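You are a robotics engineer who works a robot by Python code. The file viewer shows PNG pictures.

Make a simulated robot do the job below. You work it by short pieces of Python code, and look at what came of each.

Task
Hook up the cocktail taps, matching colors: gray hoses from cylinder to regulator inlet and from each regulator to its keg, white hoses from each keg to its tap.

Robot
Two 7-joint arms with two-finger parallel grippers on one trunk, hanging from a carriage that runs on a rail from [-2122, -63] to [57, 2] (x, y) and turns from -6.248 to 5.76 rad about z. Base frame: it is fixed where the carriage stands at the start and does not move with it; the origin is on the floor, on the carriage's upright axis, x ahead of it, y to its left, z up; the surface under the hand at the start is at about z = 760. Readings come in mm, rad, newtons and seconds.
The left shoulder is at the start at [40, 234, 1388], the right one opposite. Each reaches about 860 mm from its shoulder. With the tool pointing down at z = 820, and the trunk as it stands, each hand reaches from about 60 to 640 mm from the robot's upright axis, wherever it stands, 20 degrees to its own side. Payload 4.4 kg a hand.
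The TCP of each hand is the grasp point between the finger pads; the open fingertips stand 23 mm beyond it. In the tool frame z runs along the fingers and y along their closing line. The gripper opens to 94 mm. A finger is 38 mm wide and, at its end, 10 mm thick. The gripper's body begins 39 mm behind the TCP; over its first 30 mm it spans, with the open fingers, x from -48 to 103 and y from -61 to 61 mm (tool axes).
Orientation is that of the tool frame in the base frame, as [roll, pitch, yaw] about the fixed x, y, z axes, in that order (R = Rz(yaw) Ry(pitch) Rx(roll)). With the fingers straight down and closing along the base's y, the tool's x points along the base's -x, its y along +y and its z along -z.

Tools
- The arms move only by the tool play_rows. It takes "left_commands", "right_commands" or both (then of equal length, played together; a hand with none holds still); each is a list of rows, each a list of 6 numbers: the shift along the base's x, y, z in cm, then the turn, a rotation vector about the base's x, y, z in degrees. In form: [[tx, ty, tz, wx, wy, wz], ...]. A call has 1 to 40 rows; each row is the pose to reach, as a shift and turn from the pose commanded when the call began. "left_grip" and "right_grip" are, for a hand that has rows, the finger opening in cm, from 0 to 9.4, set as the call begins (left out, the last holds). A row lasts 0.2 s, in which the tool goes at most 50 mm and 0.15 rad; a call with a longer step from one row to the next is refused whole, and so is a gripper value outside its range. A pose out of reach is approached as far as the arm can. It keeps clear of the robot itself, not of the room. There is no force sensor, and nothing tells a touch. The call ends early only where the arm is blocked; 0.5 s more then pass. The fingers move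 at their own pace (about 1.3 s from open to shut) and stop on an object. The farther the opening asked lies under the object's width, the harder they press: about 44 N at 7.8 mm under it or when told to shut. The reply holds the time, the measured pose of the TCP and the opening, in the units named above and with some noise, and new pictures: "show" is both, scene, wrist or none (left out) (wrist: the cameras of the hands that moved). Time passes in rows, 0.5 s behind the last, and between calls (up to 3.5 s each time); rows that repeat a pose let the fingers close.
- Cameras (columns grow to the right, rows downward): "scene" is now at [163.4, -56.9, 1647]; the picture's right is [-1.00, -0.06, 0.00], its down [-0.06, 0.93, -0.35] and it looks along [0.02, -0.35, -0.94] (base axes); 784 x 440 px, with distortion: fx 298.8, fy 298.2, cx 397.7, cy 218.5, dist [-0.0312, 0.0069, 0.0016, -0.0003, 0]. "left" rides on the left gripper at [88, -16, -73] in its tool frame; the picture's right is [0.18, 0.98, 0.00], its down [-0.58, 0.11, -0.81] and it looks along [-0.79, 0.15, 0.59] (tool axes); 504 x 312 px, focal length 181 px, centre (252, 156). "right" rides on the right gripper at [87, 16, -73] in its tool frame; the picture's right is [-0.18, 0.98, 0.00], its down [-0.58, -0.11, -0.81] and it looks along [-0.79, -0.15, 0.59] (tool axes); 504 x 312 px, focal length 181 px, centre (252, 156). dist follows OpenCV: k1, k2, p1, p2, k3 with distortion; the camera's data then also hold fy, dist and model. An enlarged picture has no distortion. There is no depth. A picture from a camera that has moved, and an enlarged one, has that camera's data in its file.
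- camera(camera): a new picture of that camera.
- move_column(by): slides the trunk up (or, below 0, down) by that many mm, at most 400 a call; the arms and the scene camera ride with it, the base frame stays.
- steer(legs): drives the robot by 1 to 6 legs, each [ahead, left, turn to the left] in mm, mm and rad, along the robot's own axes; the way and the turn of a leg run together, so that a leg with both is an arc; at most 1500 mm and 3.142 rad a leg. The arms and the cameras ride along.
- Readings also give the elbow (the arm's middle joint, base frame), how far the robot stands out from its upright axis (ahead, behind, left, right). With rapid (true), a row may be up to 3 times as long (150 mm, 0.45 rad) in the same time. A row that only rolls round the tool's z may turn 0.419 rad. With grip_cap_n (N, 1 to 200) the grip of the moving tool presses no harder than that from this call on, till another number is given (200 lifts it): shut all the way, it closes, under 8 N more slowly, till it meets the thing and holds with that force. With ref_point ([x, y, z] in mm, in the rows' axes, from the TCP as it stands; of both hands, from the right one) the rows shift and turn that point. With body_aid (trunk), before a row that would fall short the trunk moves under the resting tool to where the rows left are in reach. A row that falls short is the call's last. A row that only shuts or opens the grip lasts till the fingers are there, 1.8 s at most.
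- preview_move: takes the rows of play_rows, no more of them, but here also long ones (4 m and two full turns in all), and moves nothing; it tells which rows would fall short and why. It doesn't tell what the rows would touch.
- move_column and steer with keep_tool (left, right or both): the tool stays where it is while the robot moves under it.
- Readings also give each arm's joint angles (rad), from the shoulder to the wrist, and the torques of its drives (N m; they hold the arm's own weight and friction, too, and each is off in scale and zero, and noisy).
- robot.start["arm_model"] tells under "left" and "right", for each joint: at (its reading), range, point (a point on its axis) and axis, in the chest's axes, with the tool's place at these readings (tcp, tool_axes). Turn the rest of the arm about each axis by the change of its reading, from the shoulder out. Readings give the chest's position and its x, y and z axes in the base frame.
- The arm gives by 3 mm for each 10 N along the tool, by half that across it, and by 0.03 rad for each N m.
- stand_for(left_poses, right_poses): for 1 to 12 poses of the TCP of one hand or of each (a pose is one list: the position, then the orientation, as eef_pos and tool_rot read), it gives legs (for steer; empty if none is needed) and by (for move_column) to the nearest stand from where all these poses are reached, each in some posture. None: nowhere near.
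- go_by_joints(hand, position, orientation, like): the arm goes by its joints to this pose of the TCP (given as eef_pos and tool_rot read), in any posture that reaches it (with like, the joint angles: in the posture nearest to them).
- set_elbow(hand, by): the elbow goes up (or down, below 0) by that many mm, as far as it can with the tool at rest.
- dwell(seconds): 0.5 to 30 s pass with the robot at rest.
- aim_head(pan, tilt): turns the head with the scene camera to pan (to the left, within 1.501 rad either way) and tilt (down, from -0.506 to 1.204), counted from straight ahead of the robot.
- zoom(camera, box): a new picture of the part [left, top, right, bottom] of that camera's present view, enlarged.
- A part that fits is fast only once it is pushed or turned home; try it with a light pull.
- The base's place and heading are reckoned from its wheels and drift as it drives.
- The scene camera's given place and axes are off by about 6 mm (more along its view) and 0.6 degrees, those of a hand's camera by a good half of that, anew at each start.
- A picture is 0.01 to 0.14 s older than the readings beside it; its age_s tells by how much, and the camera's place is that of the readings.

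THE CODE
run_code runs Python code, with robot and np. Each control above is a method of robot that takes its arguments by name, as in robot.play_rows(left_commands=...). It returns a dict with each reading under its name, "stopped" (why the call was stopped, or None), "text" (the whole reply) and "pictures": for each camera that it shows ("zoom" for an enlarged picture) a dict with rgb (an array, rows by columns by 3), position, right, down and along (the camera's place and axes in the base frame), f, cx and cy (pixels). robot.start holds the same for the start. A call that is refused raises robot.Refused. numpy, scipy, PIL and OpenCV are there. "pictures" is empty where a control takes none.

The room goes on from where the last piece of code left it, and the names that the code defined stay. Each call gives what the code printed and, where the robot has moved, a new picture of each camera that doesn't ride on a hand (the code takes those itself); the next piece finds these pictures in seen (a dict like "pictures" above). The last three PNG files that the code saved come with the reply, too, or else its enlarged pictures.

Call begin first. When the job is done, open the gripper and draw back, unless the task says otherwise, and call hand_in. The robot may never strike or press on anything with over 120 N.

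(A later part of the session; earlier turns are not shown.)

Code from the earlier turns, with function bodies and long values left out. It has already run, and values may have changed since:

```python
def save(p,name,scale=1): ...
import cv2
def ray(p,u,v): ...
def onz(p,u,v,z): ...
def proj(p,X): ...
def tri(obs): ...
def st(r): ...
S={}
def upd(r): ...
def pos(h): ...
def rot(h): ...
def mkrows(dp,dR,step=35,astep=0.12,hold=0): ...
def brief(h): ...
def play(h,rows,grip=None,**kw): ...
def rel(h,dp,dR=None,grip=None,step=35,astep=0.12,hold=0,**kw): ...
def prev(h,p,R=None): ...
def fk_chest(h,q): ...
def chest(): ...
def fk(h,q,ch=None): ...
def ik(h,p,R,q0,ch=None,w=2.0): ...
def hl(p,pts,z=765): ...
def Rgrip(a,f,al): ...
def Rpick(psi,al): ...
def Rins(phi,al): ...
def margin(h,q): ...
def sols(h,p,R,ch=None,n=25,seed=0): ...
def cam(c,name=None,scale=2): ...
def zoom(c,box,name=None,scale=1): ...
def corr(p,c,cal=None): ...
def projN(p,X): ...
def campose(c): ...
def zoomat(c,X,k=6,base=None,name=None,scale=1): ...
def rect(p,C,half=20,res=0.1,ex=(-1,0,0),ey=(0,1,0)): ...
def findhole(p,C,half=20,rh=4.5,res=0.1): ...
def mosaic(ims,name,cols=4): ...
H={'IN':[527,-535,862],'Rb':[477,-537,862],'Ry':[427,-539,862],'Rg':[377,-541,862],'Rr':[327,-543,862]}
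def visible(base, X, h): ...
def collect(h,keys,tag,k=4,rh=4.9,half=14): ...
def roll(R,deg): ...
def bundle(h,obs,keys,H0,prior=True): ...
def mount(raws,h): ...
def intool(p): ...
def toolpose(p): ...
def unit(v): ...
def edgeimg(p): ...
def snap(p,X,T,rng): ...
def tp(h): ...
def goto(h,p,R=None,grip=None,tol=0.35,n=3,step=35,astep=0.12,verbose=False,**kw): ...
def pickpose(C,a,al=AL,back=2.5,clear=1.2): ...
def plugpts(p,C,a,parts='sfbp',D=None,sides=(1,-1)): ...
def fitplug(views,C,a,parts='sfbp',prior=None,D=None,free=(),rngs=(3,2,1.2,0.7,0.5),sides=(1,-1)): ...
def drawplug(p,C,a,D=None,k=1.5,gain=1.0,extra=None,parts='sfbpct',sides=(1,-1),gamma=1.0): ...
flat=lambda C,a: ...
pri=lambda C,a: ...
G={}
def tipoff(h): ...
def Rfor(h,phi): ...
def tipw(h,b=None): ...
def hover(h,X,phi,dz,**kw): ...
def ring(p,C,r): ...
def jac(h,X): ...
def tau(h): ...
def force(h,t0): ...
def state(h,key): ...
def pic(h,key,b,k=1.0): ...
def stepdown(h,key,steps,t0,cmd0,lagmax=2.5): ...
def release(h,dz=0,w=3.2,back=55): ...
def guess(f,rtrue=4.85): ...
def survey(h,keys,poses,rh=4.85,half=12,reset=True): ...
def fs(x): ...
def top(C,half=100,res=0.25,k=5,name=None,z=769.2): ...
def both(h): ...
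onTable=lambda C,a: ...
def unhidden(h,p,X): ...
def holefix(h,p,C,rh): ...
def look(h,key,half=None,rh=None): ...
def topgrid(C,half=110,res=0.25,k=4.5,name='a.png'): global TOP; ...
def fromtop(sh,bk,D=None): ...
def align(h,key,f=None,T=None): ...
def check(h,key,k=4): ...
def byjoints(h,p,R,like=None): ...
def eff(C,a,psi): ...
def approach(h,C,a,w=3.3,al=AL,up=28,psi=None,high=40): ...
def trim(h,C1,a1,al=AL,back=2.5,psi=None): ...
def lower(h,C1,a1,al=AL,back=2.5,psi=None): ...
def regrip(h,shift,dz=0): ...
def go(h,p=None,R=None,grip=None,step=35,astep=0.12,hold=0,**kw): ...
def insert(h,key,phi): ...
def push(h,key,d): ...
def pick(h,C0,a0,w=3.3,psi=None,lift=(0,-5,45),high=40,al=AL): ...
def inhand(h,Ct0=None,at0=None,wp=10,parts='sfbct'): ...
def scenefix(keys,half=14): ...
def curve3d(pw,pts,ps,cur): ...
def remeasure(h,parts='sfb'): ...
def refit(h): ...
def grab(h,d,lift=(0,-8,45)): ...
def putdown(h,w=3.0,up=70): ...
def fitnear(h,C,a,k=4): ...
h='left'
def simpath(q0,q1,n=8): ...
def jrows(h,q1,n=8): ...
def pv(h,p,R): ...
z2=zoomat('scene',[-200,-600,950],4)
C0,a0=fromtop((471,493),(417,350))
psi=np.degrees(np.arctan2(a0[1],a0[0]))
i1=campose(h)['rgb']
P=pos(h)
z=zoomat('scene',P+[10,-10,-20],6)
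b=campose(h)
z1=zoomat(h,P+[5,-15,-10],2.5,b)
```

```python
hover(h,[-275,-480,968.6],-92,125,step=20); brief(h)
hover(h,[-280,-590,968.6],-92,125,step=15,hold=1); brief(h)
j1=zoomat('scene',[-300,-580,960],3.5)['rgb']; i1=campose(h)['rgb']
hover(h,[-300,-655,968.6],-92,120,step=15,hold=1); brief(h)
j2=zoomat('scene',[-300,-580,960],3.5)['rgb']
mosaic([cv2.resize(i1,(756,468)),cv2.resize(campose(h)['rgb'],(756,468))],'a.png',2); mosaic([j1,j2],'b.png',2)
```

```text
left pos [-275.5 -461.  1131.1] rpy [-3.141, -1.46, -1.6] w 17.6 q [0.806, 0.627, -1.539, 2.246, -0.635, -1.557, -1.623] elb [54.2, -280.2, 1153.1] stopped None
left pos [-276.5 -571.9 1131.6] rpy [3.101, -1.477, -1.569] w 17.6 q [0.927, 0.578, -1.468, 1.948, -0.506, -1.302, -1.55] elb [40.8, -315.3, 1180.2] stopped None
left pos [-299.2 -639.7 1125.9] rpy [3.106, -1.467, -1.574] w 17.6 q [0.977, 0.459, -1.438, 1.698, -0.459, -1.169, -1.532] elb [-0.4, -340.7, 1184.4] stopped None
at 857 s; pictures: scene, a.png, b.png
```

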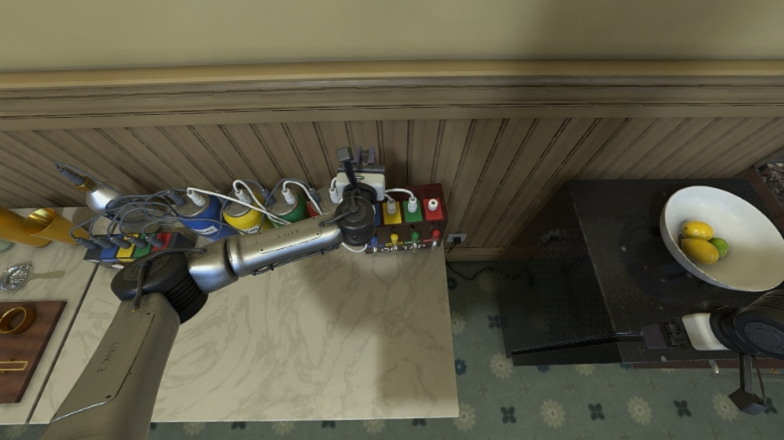

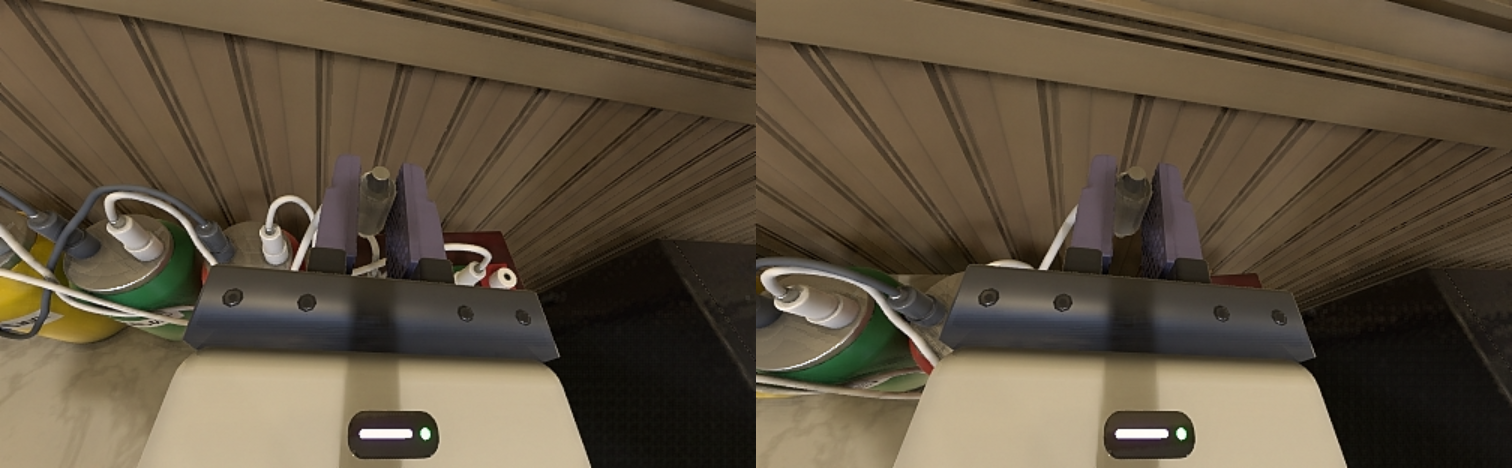

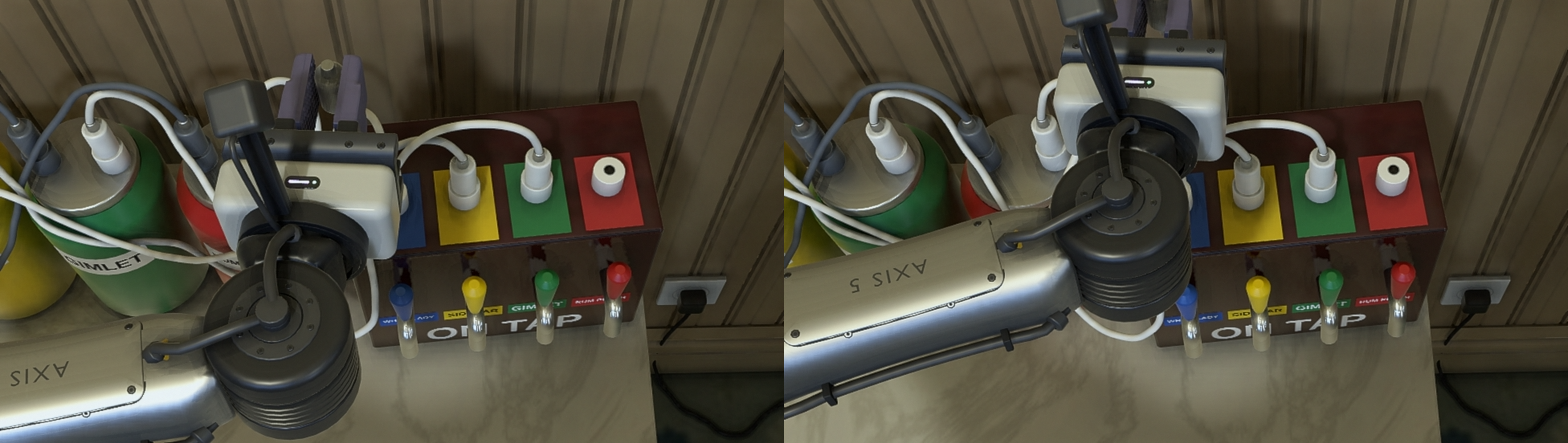

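```python
hover(h,[-385,-660,968.6],-92,110,step=15,hold=1); brief(h)
j1=zoomat('scene',[-330,-580,960],3.5)['rgb']; i1=campose(h)['rgb']
hover(h,[-463,-650,968.6],-92,95,step=15,hold=1); brief(h)
j2=zoomat('scene',[-330,-580,960],3.5)['rgb']
mosaic([cv2.resize(i1,(756,468)),cv2.resize(campose(h)['rgb'],(756,468))],'a.png',2); mosaic([j1,j2],'b.png',2)
```

```text
left pos [-382.6 -644.4 1118.4] rpy [-3.083, -1.468, -1.662] w 17.6 q [0.984, 0.246, -1.461, 1.532, -0.48, -1.223, -1.546] elb [-77.2, -360.9, 1172.4] stopped None
left pos [-461.5 -631.6 1099.8] rpy [3.124, -1.469, -1.588] w 17.6 q [0.951, 0.044, -1.477, 1.351, -0.534, -1.253, -1.522] elb [-152.8, -355.1, 1161.5] stopped None
at 861 s; pictures: scene, a.png, b.png
```

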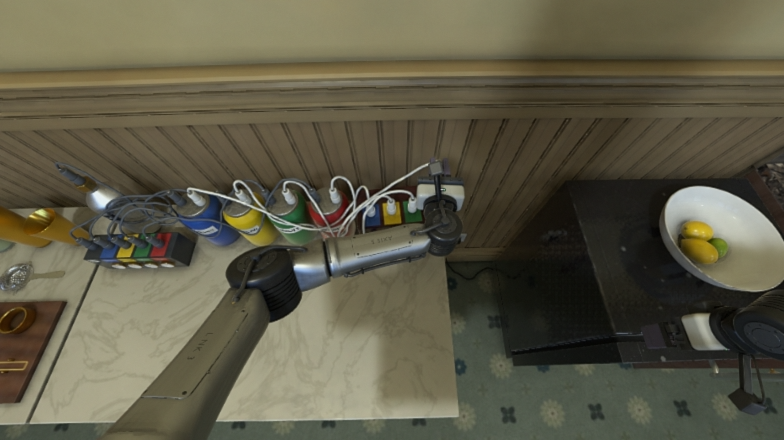

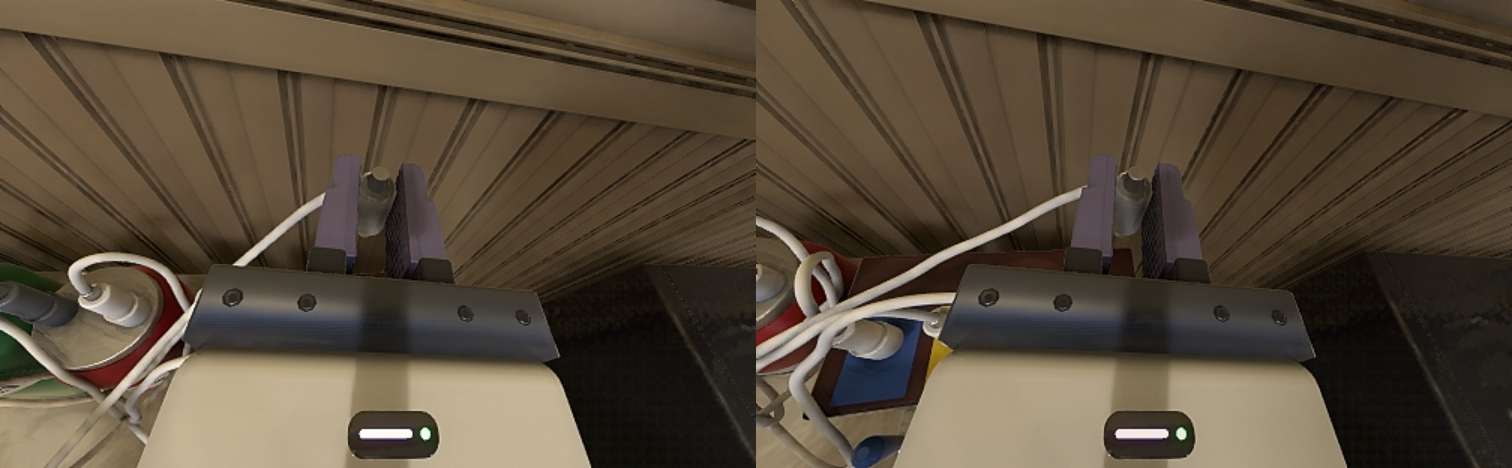

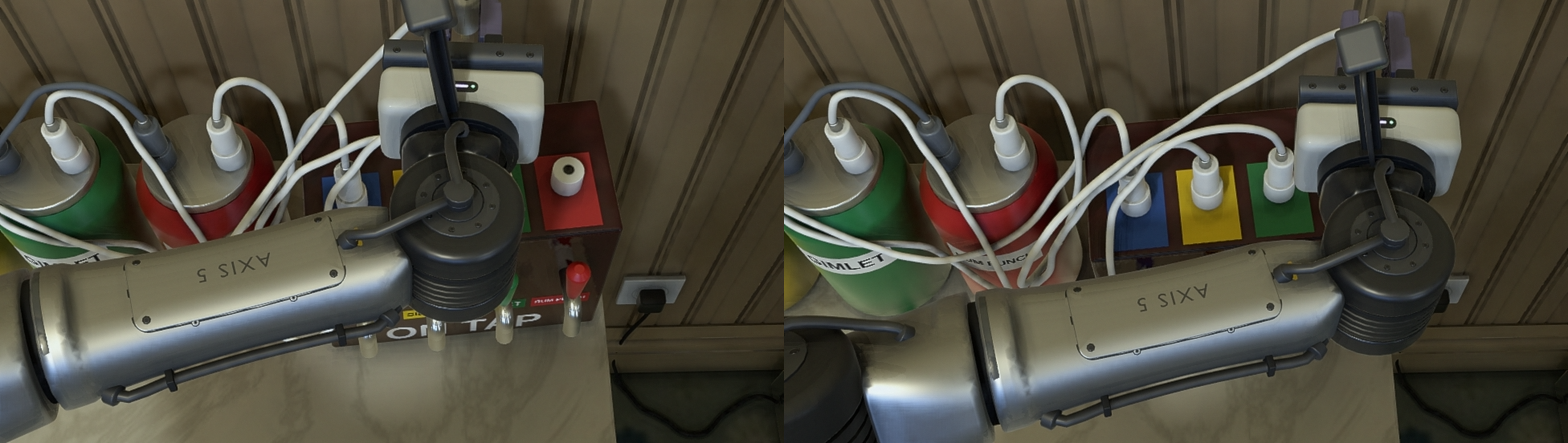

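```python
hover(h,H['Tr'],-90,85,step=15)
hover(h,H['Tr'],-90,45,step=12,hold=1); brief(h)
A=inhand(h,G[h][0],None,wp=30,parts='sfb')
hover(h,H['Tr'],-90,22,step=12,hold=1); brief(h)
f,T,im=look(h,'Tr'); mosaic([cv2.resize(A[2],(504,312)),im,campose(h)['rgb']],'a.png',3)
z=zoomat('scene',[-330,-580,960],3.5); mosaic([z['rgb']],'b.png')
```

```text
left pos [-463.7 -604.  1050.5] rpy [3.125, -1.468, -1.563] w 17.6 q [0.878, 0.023, -1.532, 1.307, -0.613, -1.299, -1.44] elb [-162.0, -339.0, 1138.3] stopped None
in hand [-21.1    0.33  18.67] [-0.99  0.    0.1 ] pitch 5.8 fit 0.055
left pos [-461.8 -605.1 1028.1] rpy [3.136, -1.469, -1.563] w 17.6 q [0.853, 0.005, -1.545, 1.239, -0.646, -1.276, -1.393] elb [-167.7, -333.0, 1128.8] stopped None
hole [-463.92 -620.54  968.07] n 57 score 0.59 fit 0.072 d [ -0.93   0.74 -21.28] axis [  -0.2    0.  -100. ]
at 863 s; pictures: scene, a.png, b.png
```

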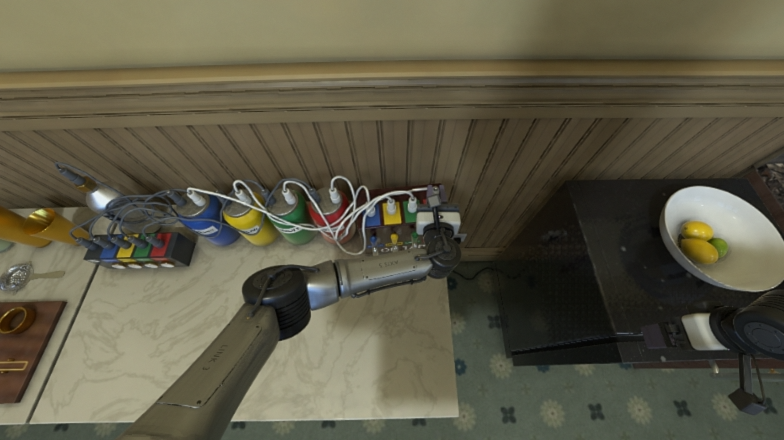

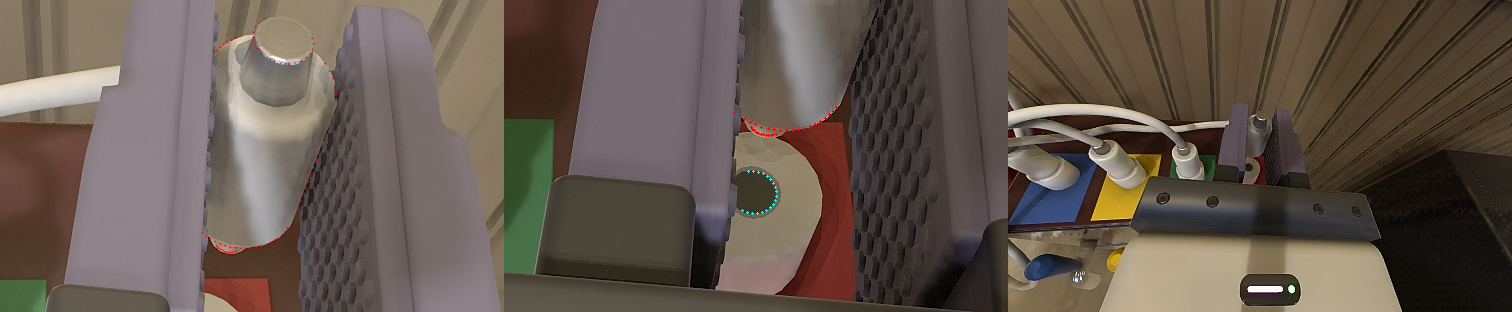

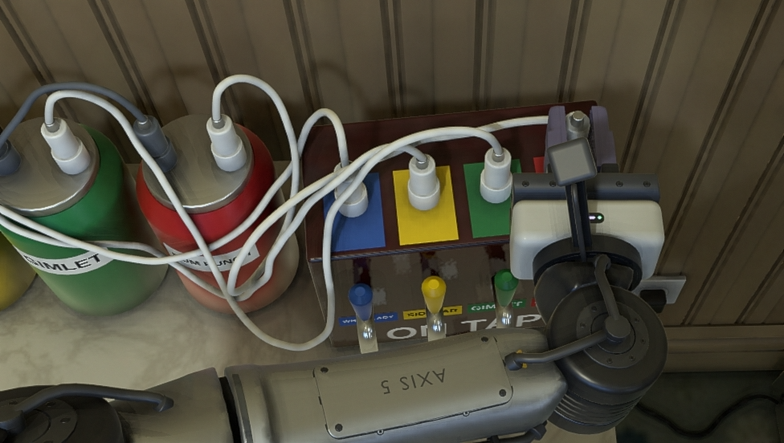

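```python
H['Tr']=np.array([-463.5,-620.9,968.5])
ok,c=insert(h,'Tr',-90); print(ok,c)
```

```text
refit: tip moved [-0.12  0.03 -0.17] fit 0.03
hole [-463.02 -622.03  968.64] n 51 score 0.59 fit 0.078 d [ -0.03  -1.16 -20.94] axis [  -0.7    0.1 -100. ]
hole [-464.22 -621.13  968.62] n 33 score 0.59 fit 0.004 d [ 0.61 -0.44 -9.59] axis [  -0.8    0.4 -100. ]
hole [-462.69 -620.93  968.22] n 37 score 0.51 fit 0.044 d [-0.13  0.58 -5.9 ] axis [  -0.5    0.3 -100. ]
  cmd -5.0 tip-hole [ 0.36 -0.16 -4.39] lag 0.6 F [-2.09 -3.16 -4.1 ]
  cmd -11.0 tip-hole [-0.21 -0.18 -7.78] lag 3.2 F [ 0.11 -0.38 -9.17]
  cmd -19.5 tip-hole [  0.19  -0.29 -13.52] lag 6.0 F [ -5.42  -7.35 -20.44]
  cmd -22.5 tip-hole [  0.41   0.32 -13.15] lag 9.4 F [ -5.3   -7.88 -26.35]
  cmd -11.5 tip-hole [  0.65   0.1  -13.91] lag -2.4 F [-0.78 -1.68  2.36]
  cmd -19.5 tip-hole [  0.09  -0.29 -13.98] lag 5.6 F [ -3.47  -5.12 -16.98]
  cmd -13.7 tip-hole [  0.53  -0.37 -13.15] lag 0.6 F [-1.15 -4.81 -5.07]
seat -13.3 holds
True -13.732615487979693
at 873 s; pictures: scene, a.png
```

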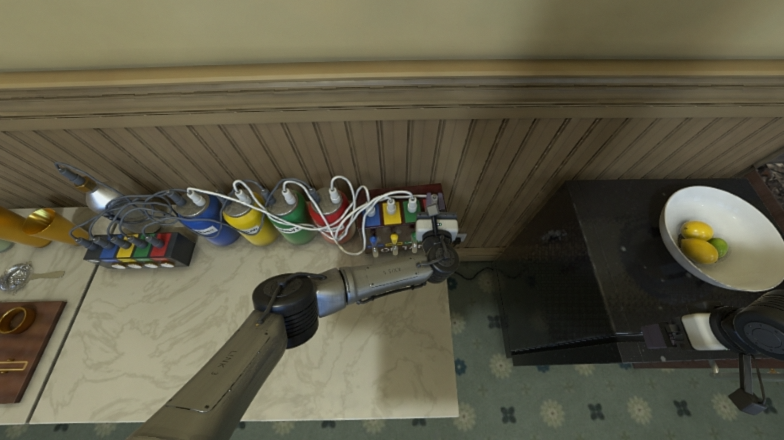

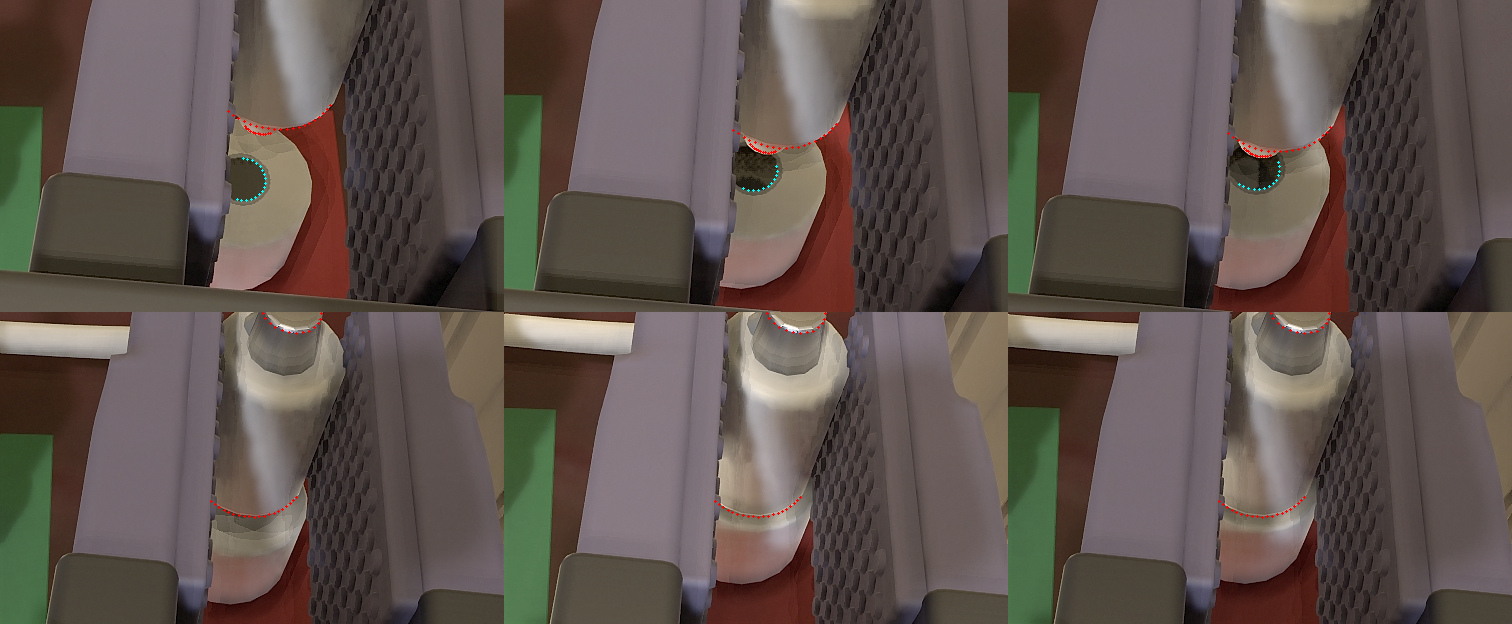

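```python
release(h,w=3.0); brief(h)
im=check(h,'Tr'); mosaic([cv2.resize(im,(756,468)),cv2.resize(campose(h)['rgb'],(756,468))],'a.png')
rel(h,[0,50,15],step=20); go(h,[-390,-480,1010],Rins(-88,6)); brief(h)
b=campose(h); z=zoomat(h,[-381,-611,980],2.2,b); mosaic([cv2.resize(z['rgb'],(1008,624))],'b.png')
z=zoomat('scene',[-330,-580,960],3.5); mosaic([z['rgb']],'c.png')
```

```text
left pos [-461.7 -550.7 1001.5] rpy [3.141, -1.474, -1.566] w 30.3 q [0.778, 0.031, -1.6, 1.332, -0.71, -1.379, -1.374] elb [-156.8, -310.6, 1107.7] stopped None
left pos [-392.6 -479.8 1010.3] rpy [3.126, -1.463, -1.523] w 30.3 q [0.714, 0.244, -1.639, 1.709, -0.761, -1.566, -1.445] elb [-77.3, -290.4, 1092.6] stopped None
at 877 s; pictures: scene, a.png, b.png, c.png
```

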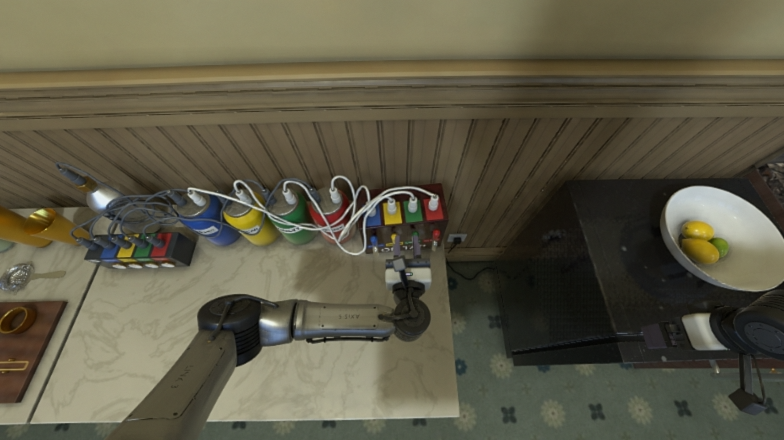

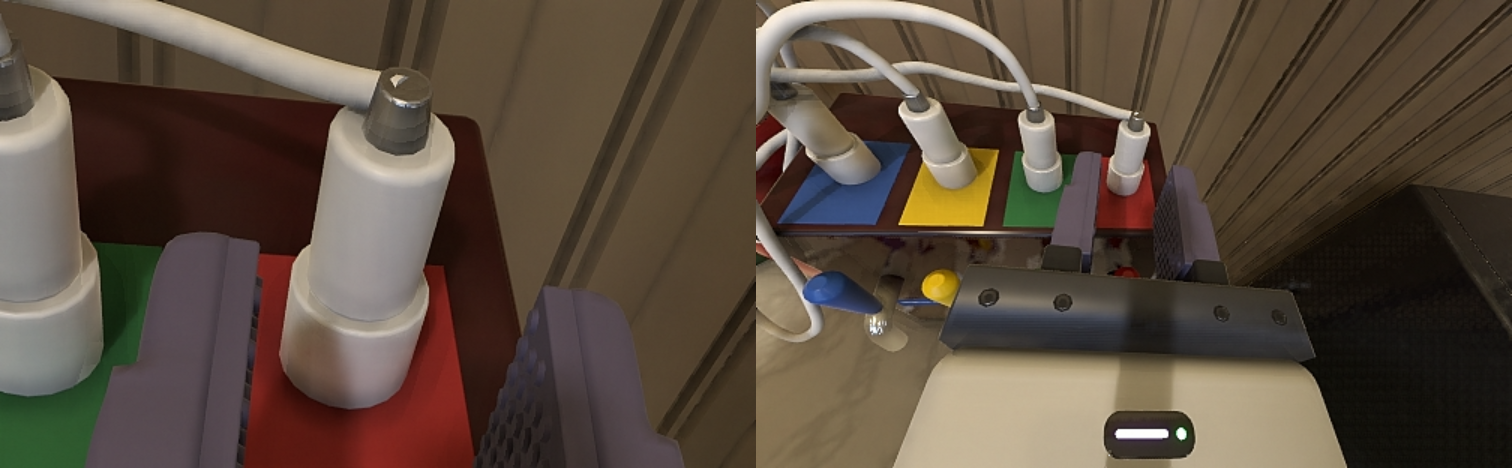

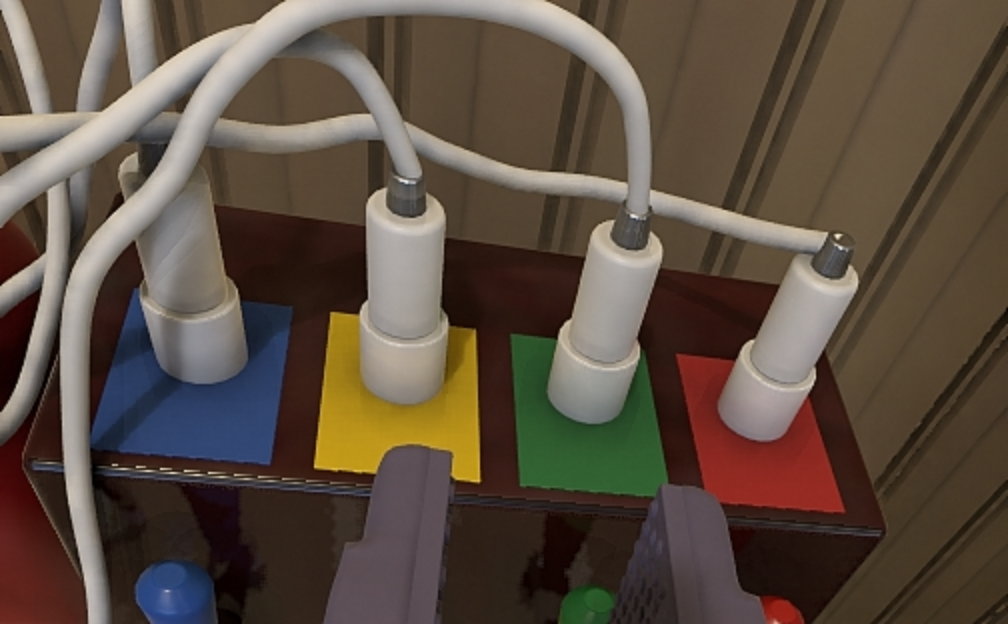

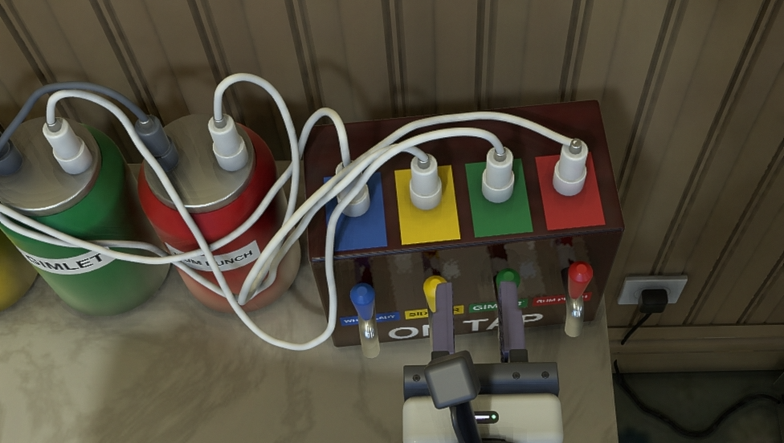

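```python
print({k:np.round(v) for k,v in H.items()})
rel(h,[0,60,20],step=25)
go(h,[-130,-430,1010],Rins(-90,6)); 
b=campose(h); z=zoomat(h,[-115,-640,985],2.4,b); mosaic([cv2.resize(z['rgb'],(1008,624))],'a.png')
upd(robot.steer(legs=[[0,260,0]])); print(S['robot x, y, heading']); brief(h)
b=campose(h); z=zoomat(h,[130,-632,985],2.4,b); mosaic([cv2.resize(z['rgb'],(1008,624))],'b.png')
```

```text
{'IN': array([ 523., -537.,  869.]), 'Rb': array([ 474., -539.,  869.]), 'Ry': array([ 424., -541.,  869.]), 'Rg': array([ 375., -543.,  869.]), 'Rr': array([ 325., -545.,  869.]), 'CY': array([ 472., -660., 1030.]), 'Gb': array([ 224., -632.,  969.]), 'Wb': array([ 170., -632.,  969.]), 'Gy': array([  96., -633.,  969.]), 'Wy': array([  42., -635.,  969.]), 'Gg': array([ -27., -637.,  969.]), 'Wg': array([ -81., -638.,  969.]), 'Gr': array([-149., -640.,  969.]), 'Wr': array([-202., -642.,  969.]), 'Tb': array([-299., -602.,  969.]), 'Ty': array([-354., -608.,  969.]), 'Tg': array([-408., -615.,  969.]), 'Tr': array([-464., -621.,  968.])}
[-108.2, -4.0, -1.566]
left pos [ 135.9 -423.8 1009.6] rpy [-3.094, -1.469, -1.622] w 30.3 q [0.714, 0.948, -1.756, 2.072, -0.927, -1.365, -1.148] elb [413.4, -193.6, 1188.7] stopped None
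at 882 s; pictures: scene, a.png, b.png
```

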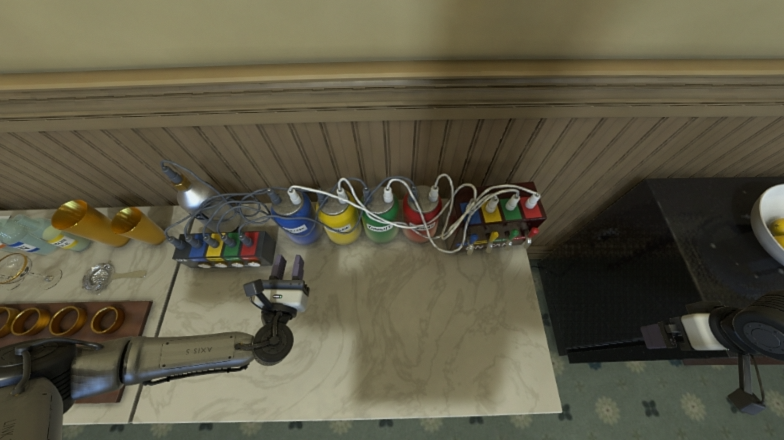

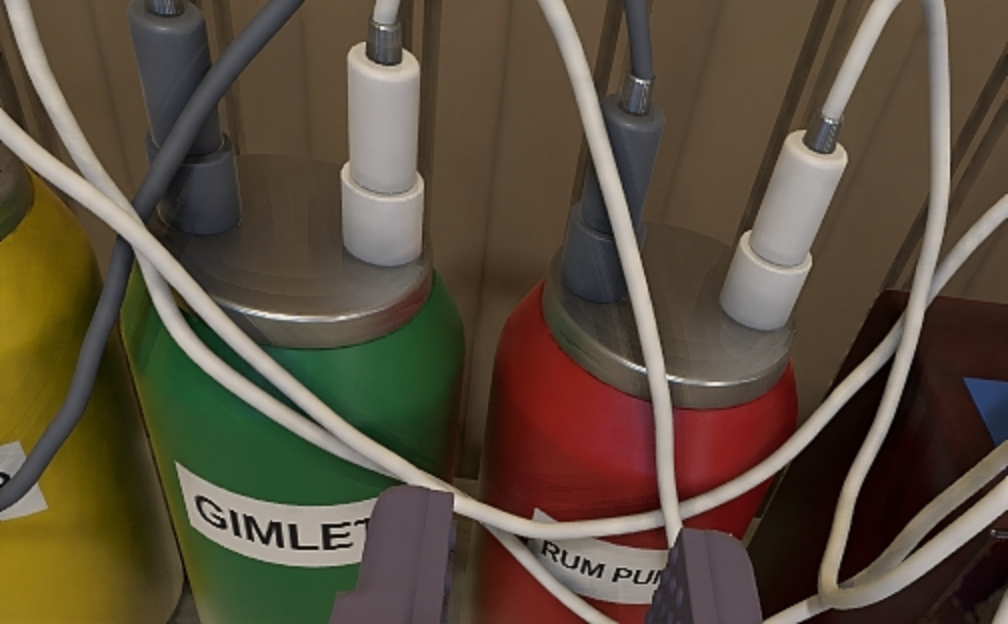

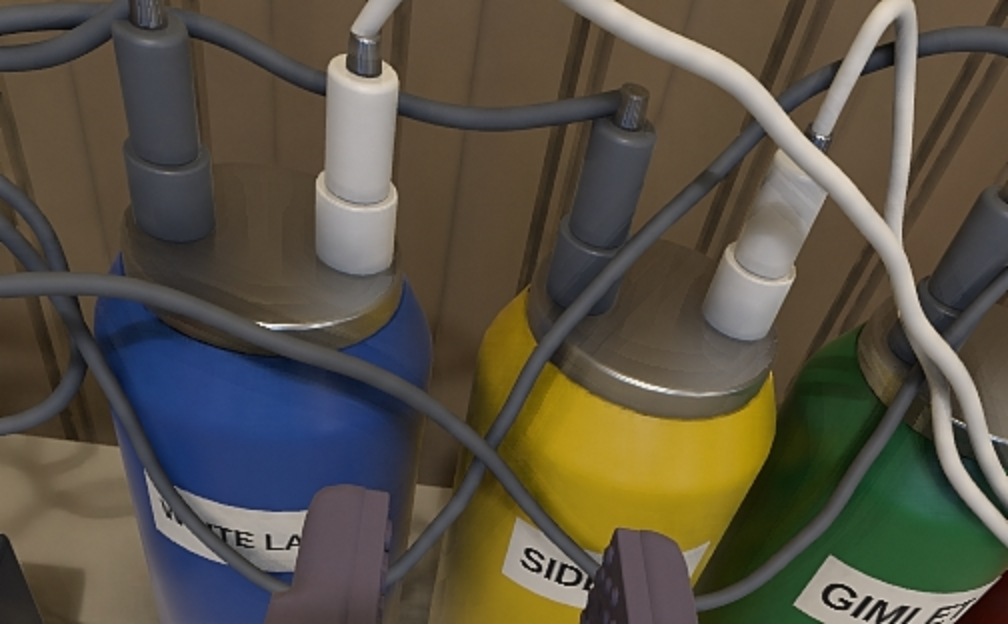

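```python
go(h,[130,-350,1000],Rins(-90,15))
upd(robot.steer(legs=[[0,140,0]])); print(S['robot x, y, heading']); brief(h)
go(h,[390,-350,960],Rins(-88,15)); brief(h)
b=campose(h); z=zoomat(h,[424,-541,885],2.2,b); mosaic([cv2.resize(z['rgb'],(1008,624))],'a.png')
z=zoomat(h,H['CY']+[0,0,10],5,b); mosaic([cv2.resize(z['rgb'],(756,468)),cv2.resize(b['rgb'],(756,468))],'b.png')
z=zoomat('scene',[300,-590,930],3.0); mosaic([z['rgb']],'c.png')
```

```text
[27.8, 1.1, -1.559]
left pos [ 265.  -347.1 1001.7] rpy [-3.128, -1.314, -1.581] w 30.3 q [0.613, 0.99, -1.787, 2.232, -0.883, -1.443, -1.239] elb [557.2, -160.6, 1182.0] stopped None
left pos [ 390.7 -350.2  962. ] rpy [-3.136, -1.306, -1.541] w 30.3 q [0.597, 1.208, -1.808, 2.042, -1.009, -1.227, -0.901] elb [603.3, -120.9, 1238.6] stopped None
at 887 s; pictures: scene, a.png, b.png, c.png
```

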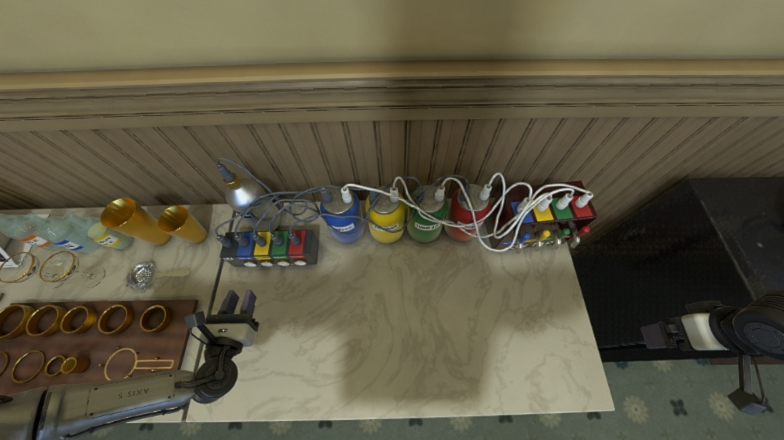

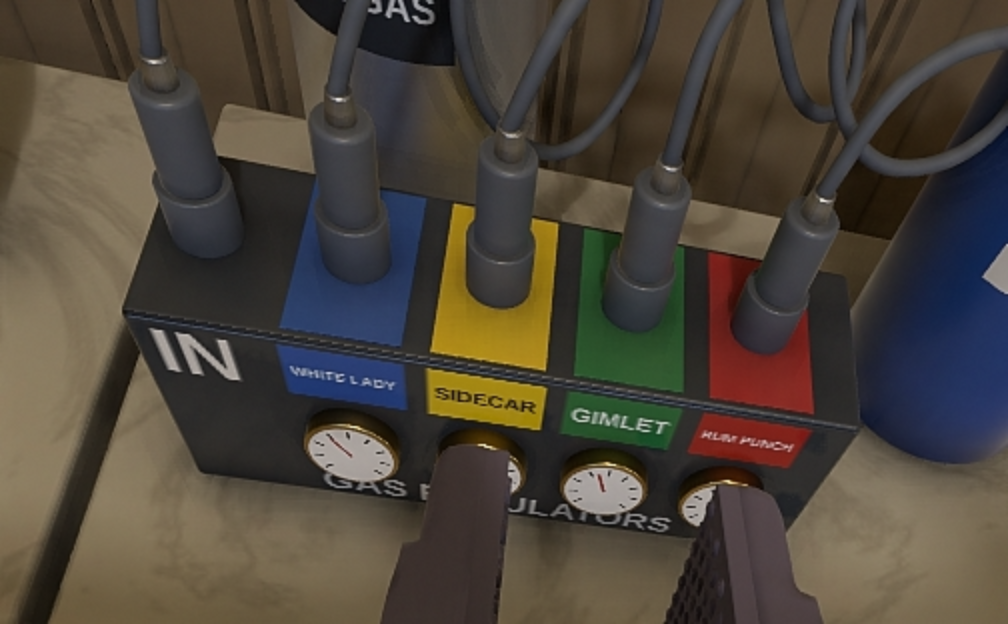

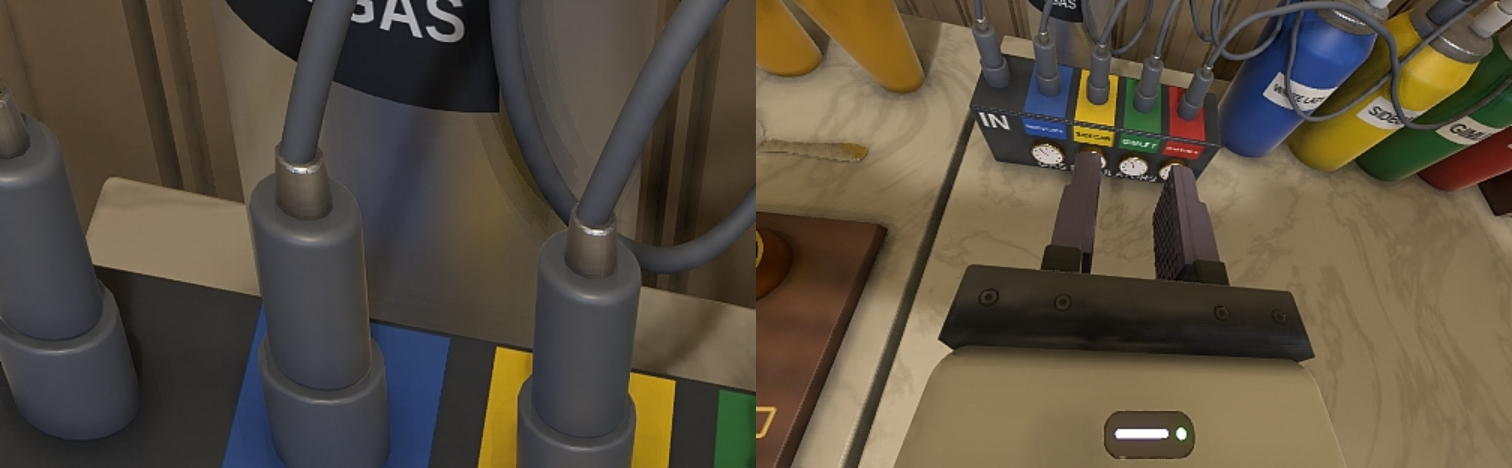

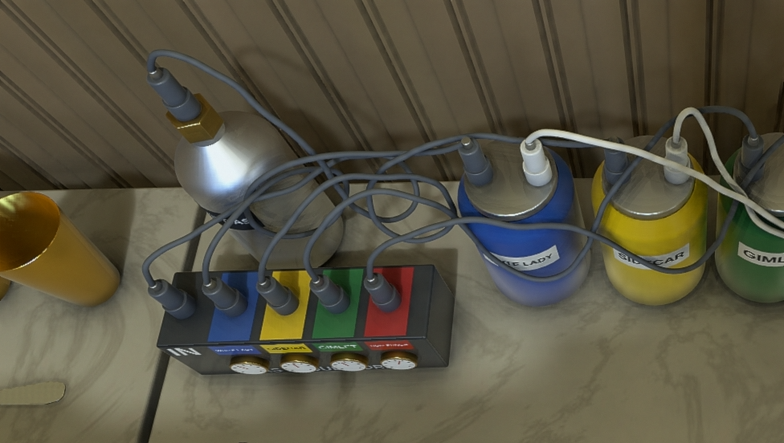

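```python
go(h,[420,-440,1100],Rins(-85,6)); brief(h)
b=campose(h); z=zoomat(h,H['CY']+[0,0,10],5,b); mosaic([cv2.resize(z['rgb'],(756,468)),cv2.resize(b['rgb'],(756,468))],'a.png')
go(h,[380,-280,1100],Rins(-90,40),grip=9.0); brief(h)
upd(robot.dwell(seconds=5))
z1=zoomat('scene',[290,-590,930],2.8); z2=zoomat('scene',[-220,-590,930],2.8); mosaic([z1['rgb'],z2['rgb']],'b.png',2)
st=robot.start['pictures']['scene']['rgb'] if 'pictures' in robot.start and 'scene' in robot.start['pictures'] else None
if st is not None: mosaic([st,campose('scene')['rgb']],'c.png',2)
print(S['left_grip_width'],S['right_grip_width'])
```

```text
left pos [ 419.6 -438.  1098.2] rpy [3.132, -1.47, -1.478] w 30.3 q [0.785, 1.354, -1.614, 2.173, -0.834, -1.105, -1.023] elb [620.0, -110.9, 1293.7] stopped None
Traceback (most recent call last):
  File "code170", line 3, in <module>
    go(h,[380,-280,1100],Rins(-90,40),grip=9.0); brief(h)
    ~~^^^^^^^^^^^^^^^^^^^^^^^^^^^^^^^^^^^^^^^^^
  File "code54", line 6, in go
    if 'every row is in reach' not in t: raise RuntimeError(t)
                                         ^^^^^^^^^^^^^^^^^^^^^
RuntimeError: left hand would fall short: row 5, 6 (row 5: joint 4 at its end (1 is at the shoulder); short by 27.0 mm and 0.087 rad; the last pose is in reach with the trunk moved by 100.0 mm; with body_aid the robot looks for a place from which the rows are in reach)
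at 888 s; pictures: scene, a.png
```

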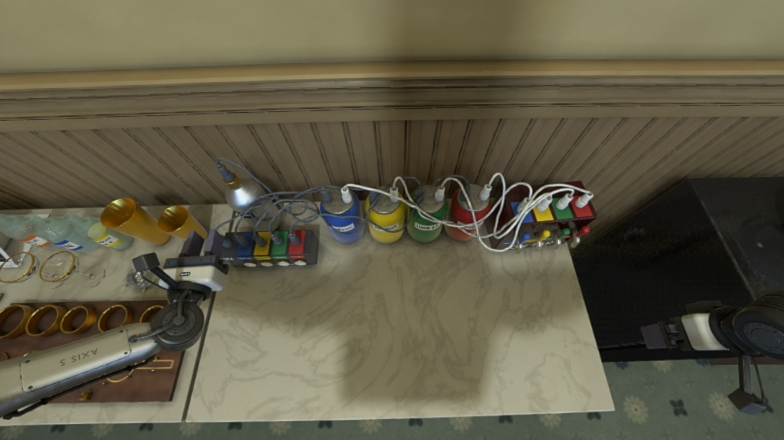

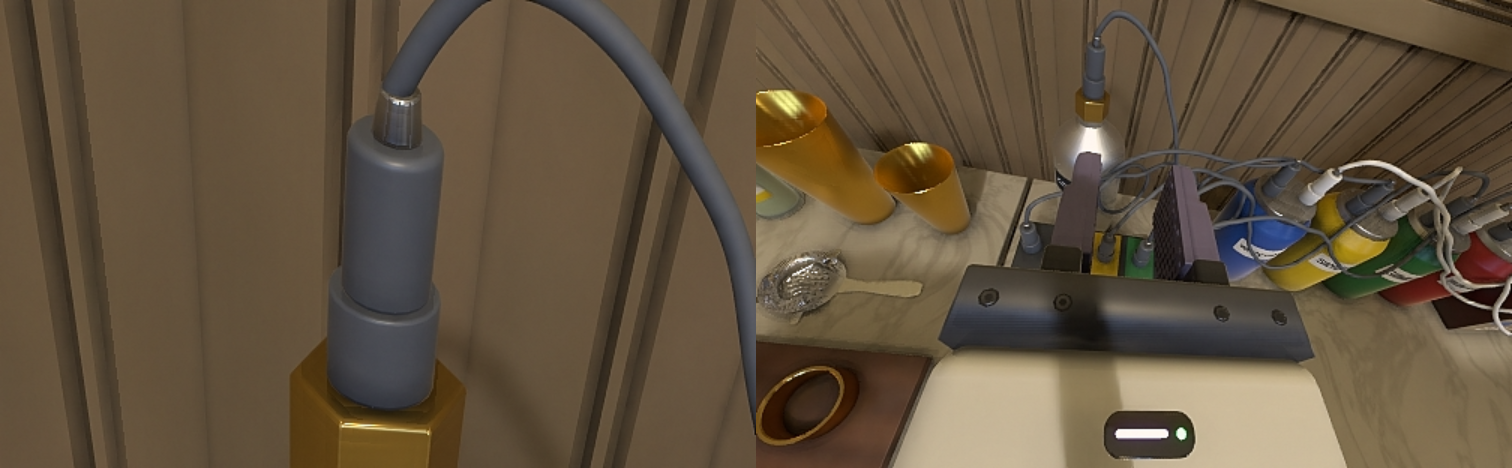

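```python
go(h,[400,-290,1010],Rins(-90,35),grip=9.0); brief(h)
upd(robot.dwell(seconds=5))
z1=zoomat('scene',[290,-590,930],2.8); z2=zoomat('scene',[-220,-590,930],2.8); mosaic([z1['rgb'],z2['rgb']],'b.png',2)
st=robot.start['pictures']['scene']['rgb'] if 'pictures' in robot.start and 'scene' in robot.start['pictures'] else None
if st is not None: mosaic([st,campose('scene')['rgb']],'c.png',2)
print(S['left_grip_width'],S['right_grip_width'])
```

```text
left pos [ 398.3 -289.5 1008.3] rpy [-3.131, -0.955, -1.578] w 90.2 q [0.586, 1.461, -1.752, 2.36, -0.661, -1.018, -1.168] elb [631.1, -72.3, 1314.8] stopped None
90.2 93.9
at 895 s; pictures: scene, b.png, c.png
```

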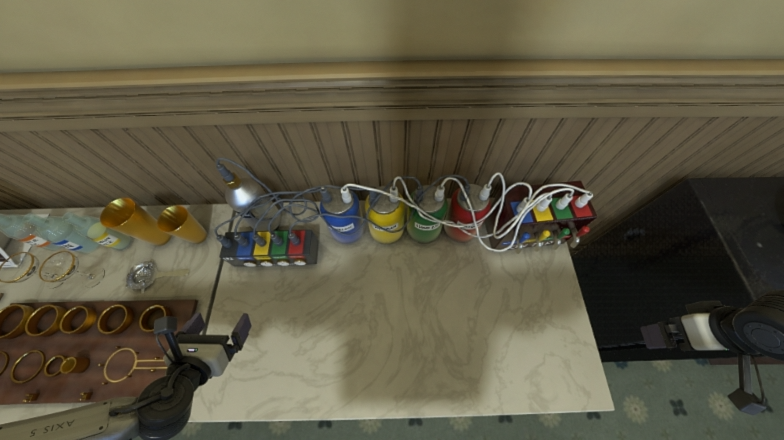

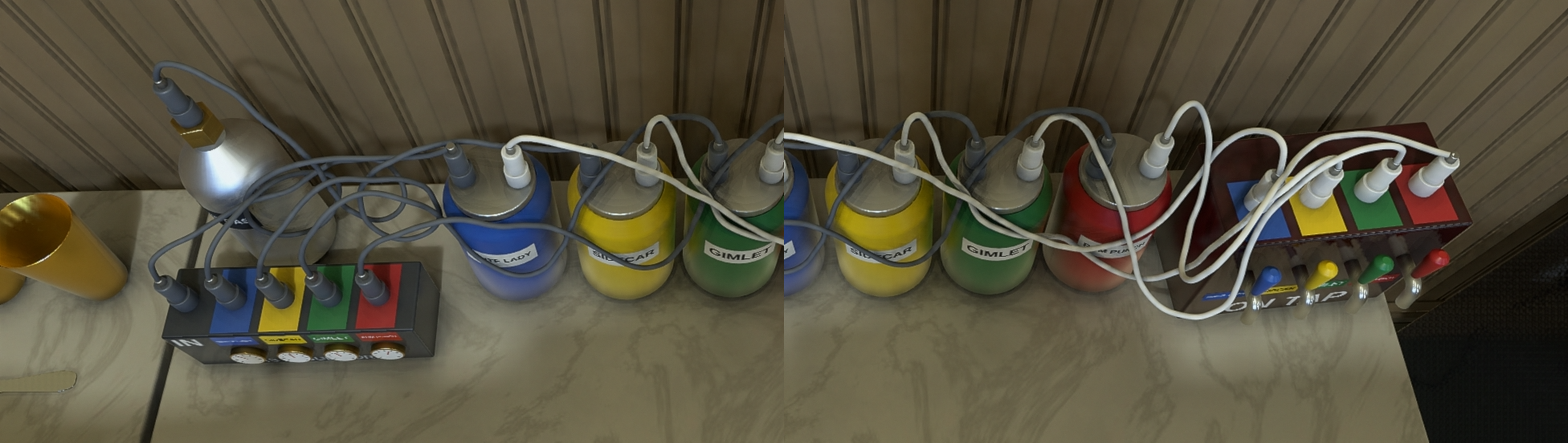

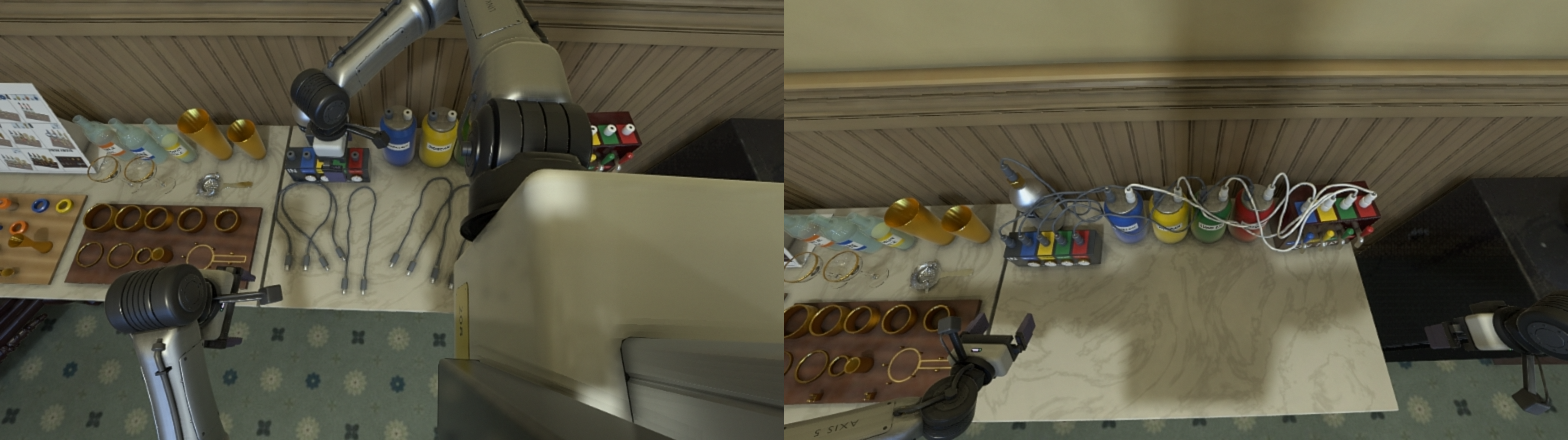

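Request:
hand_in()

```text
Handed in.
```

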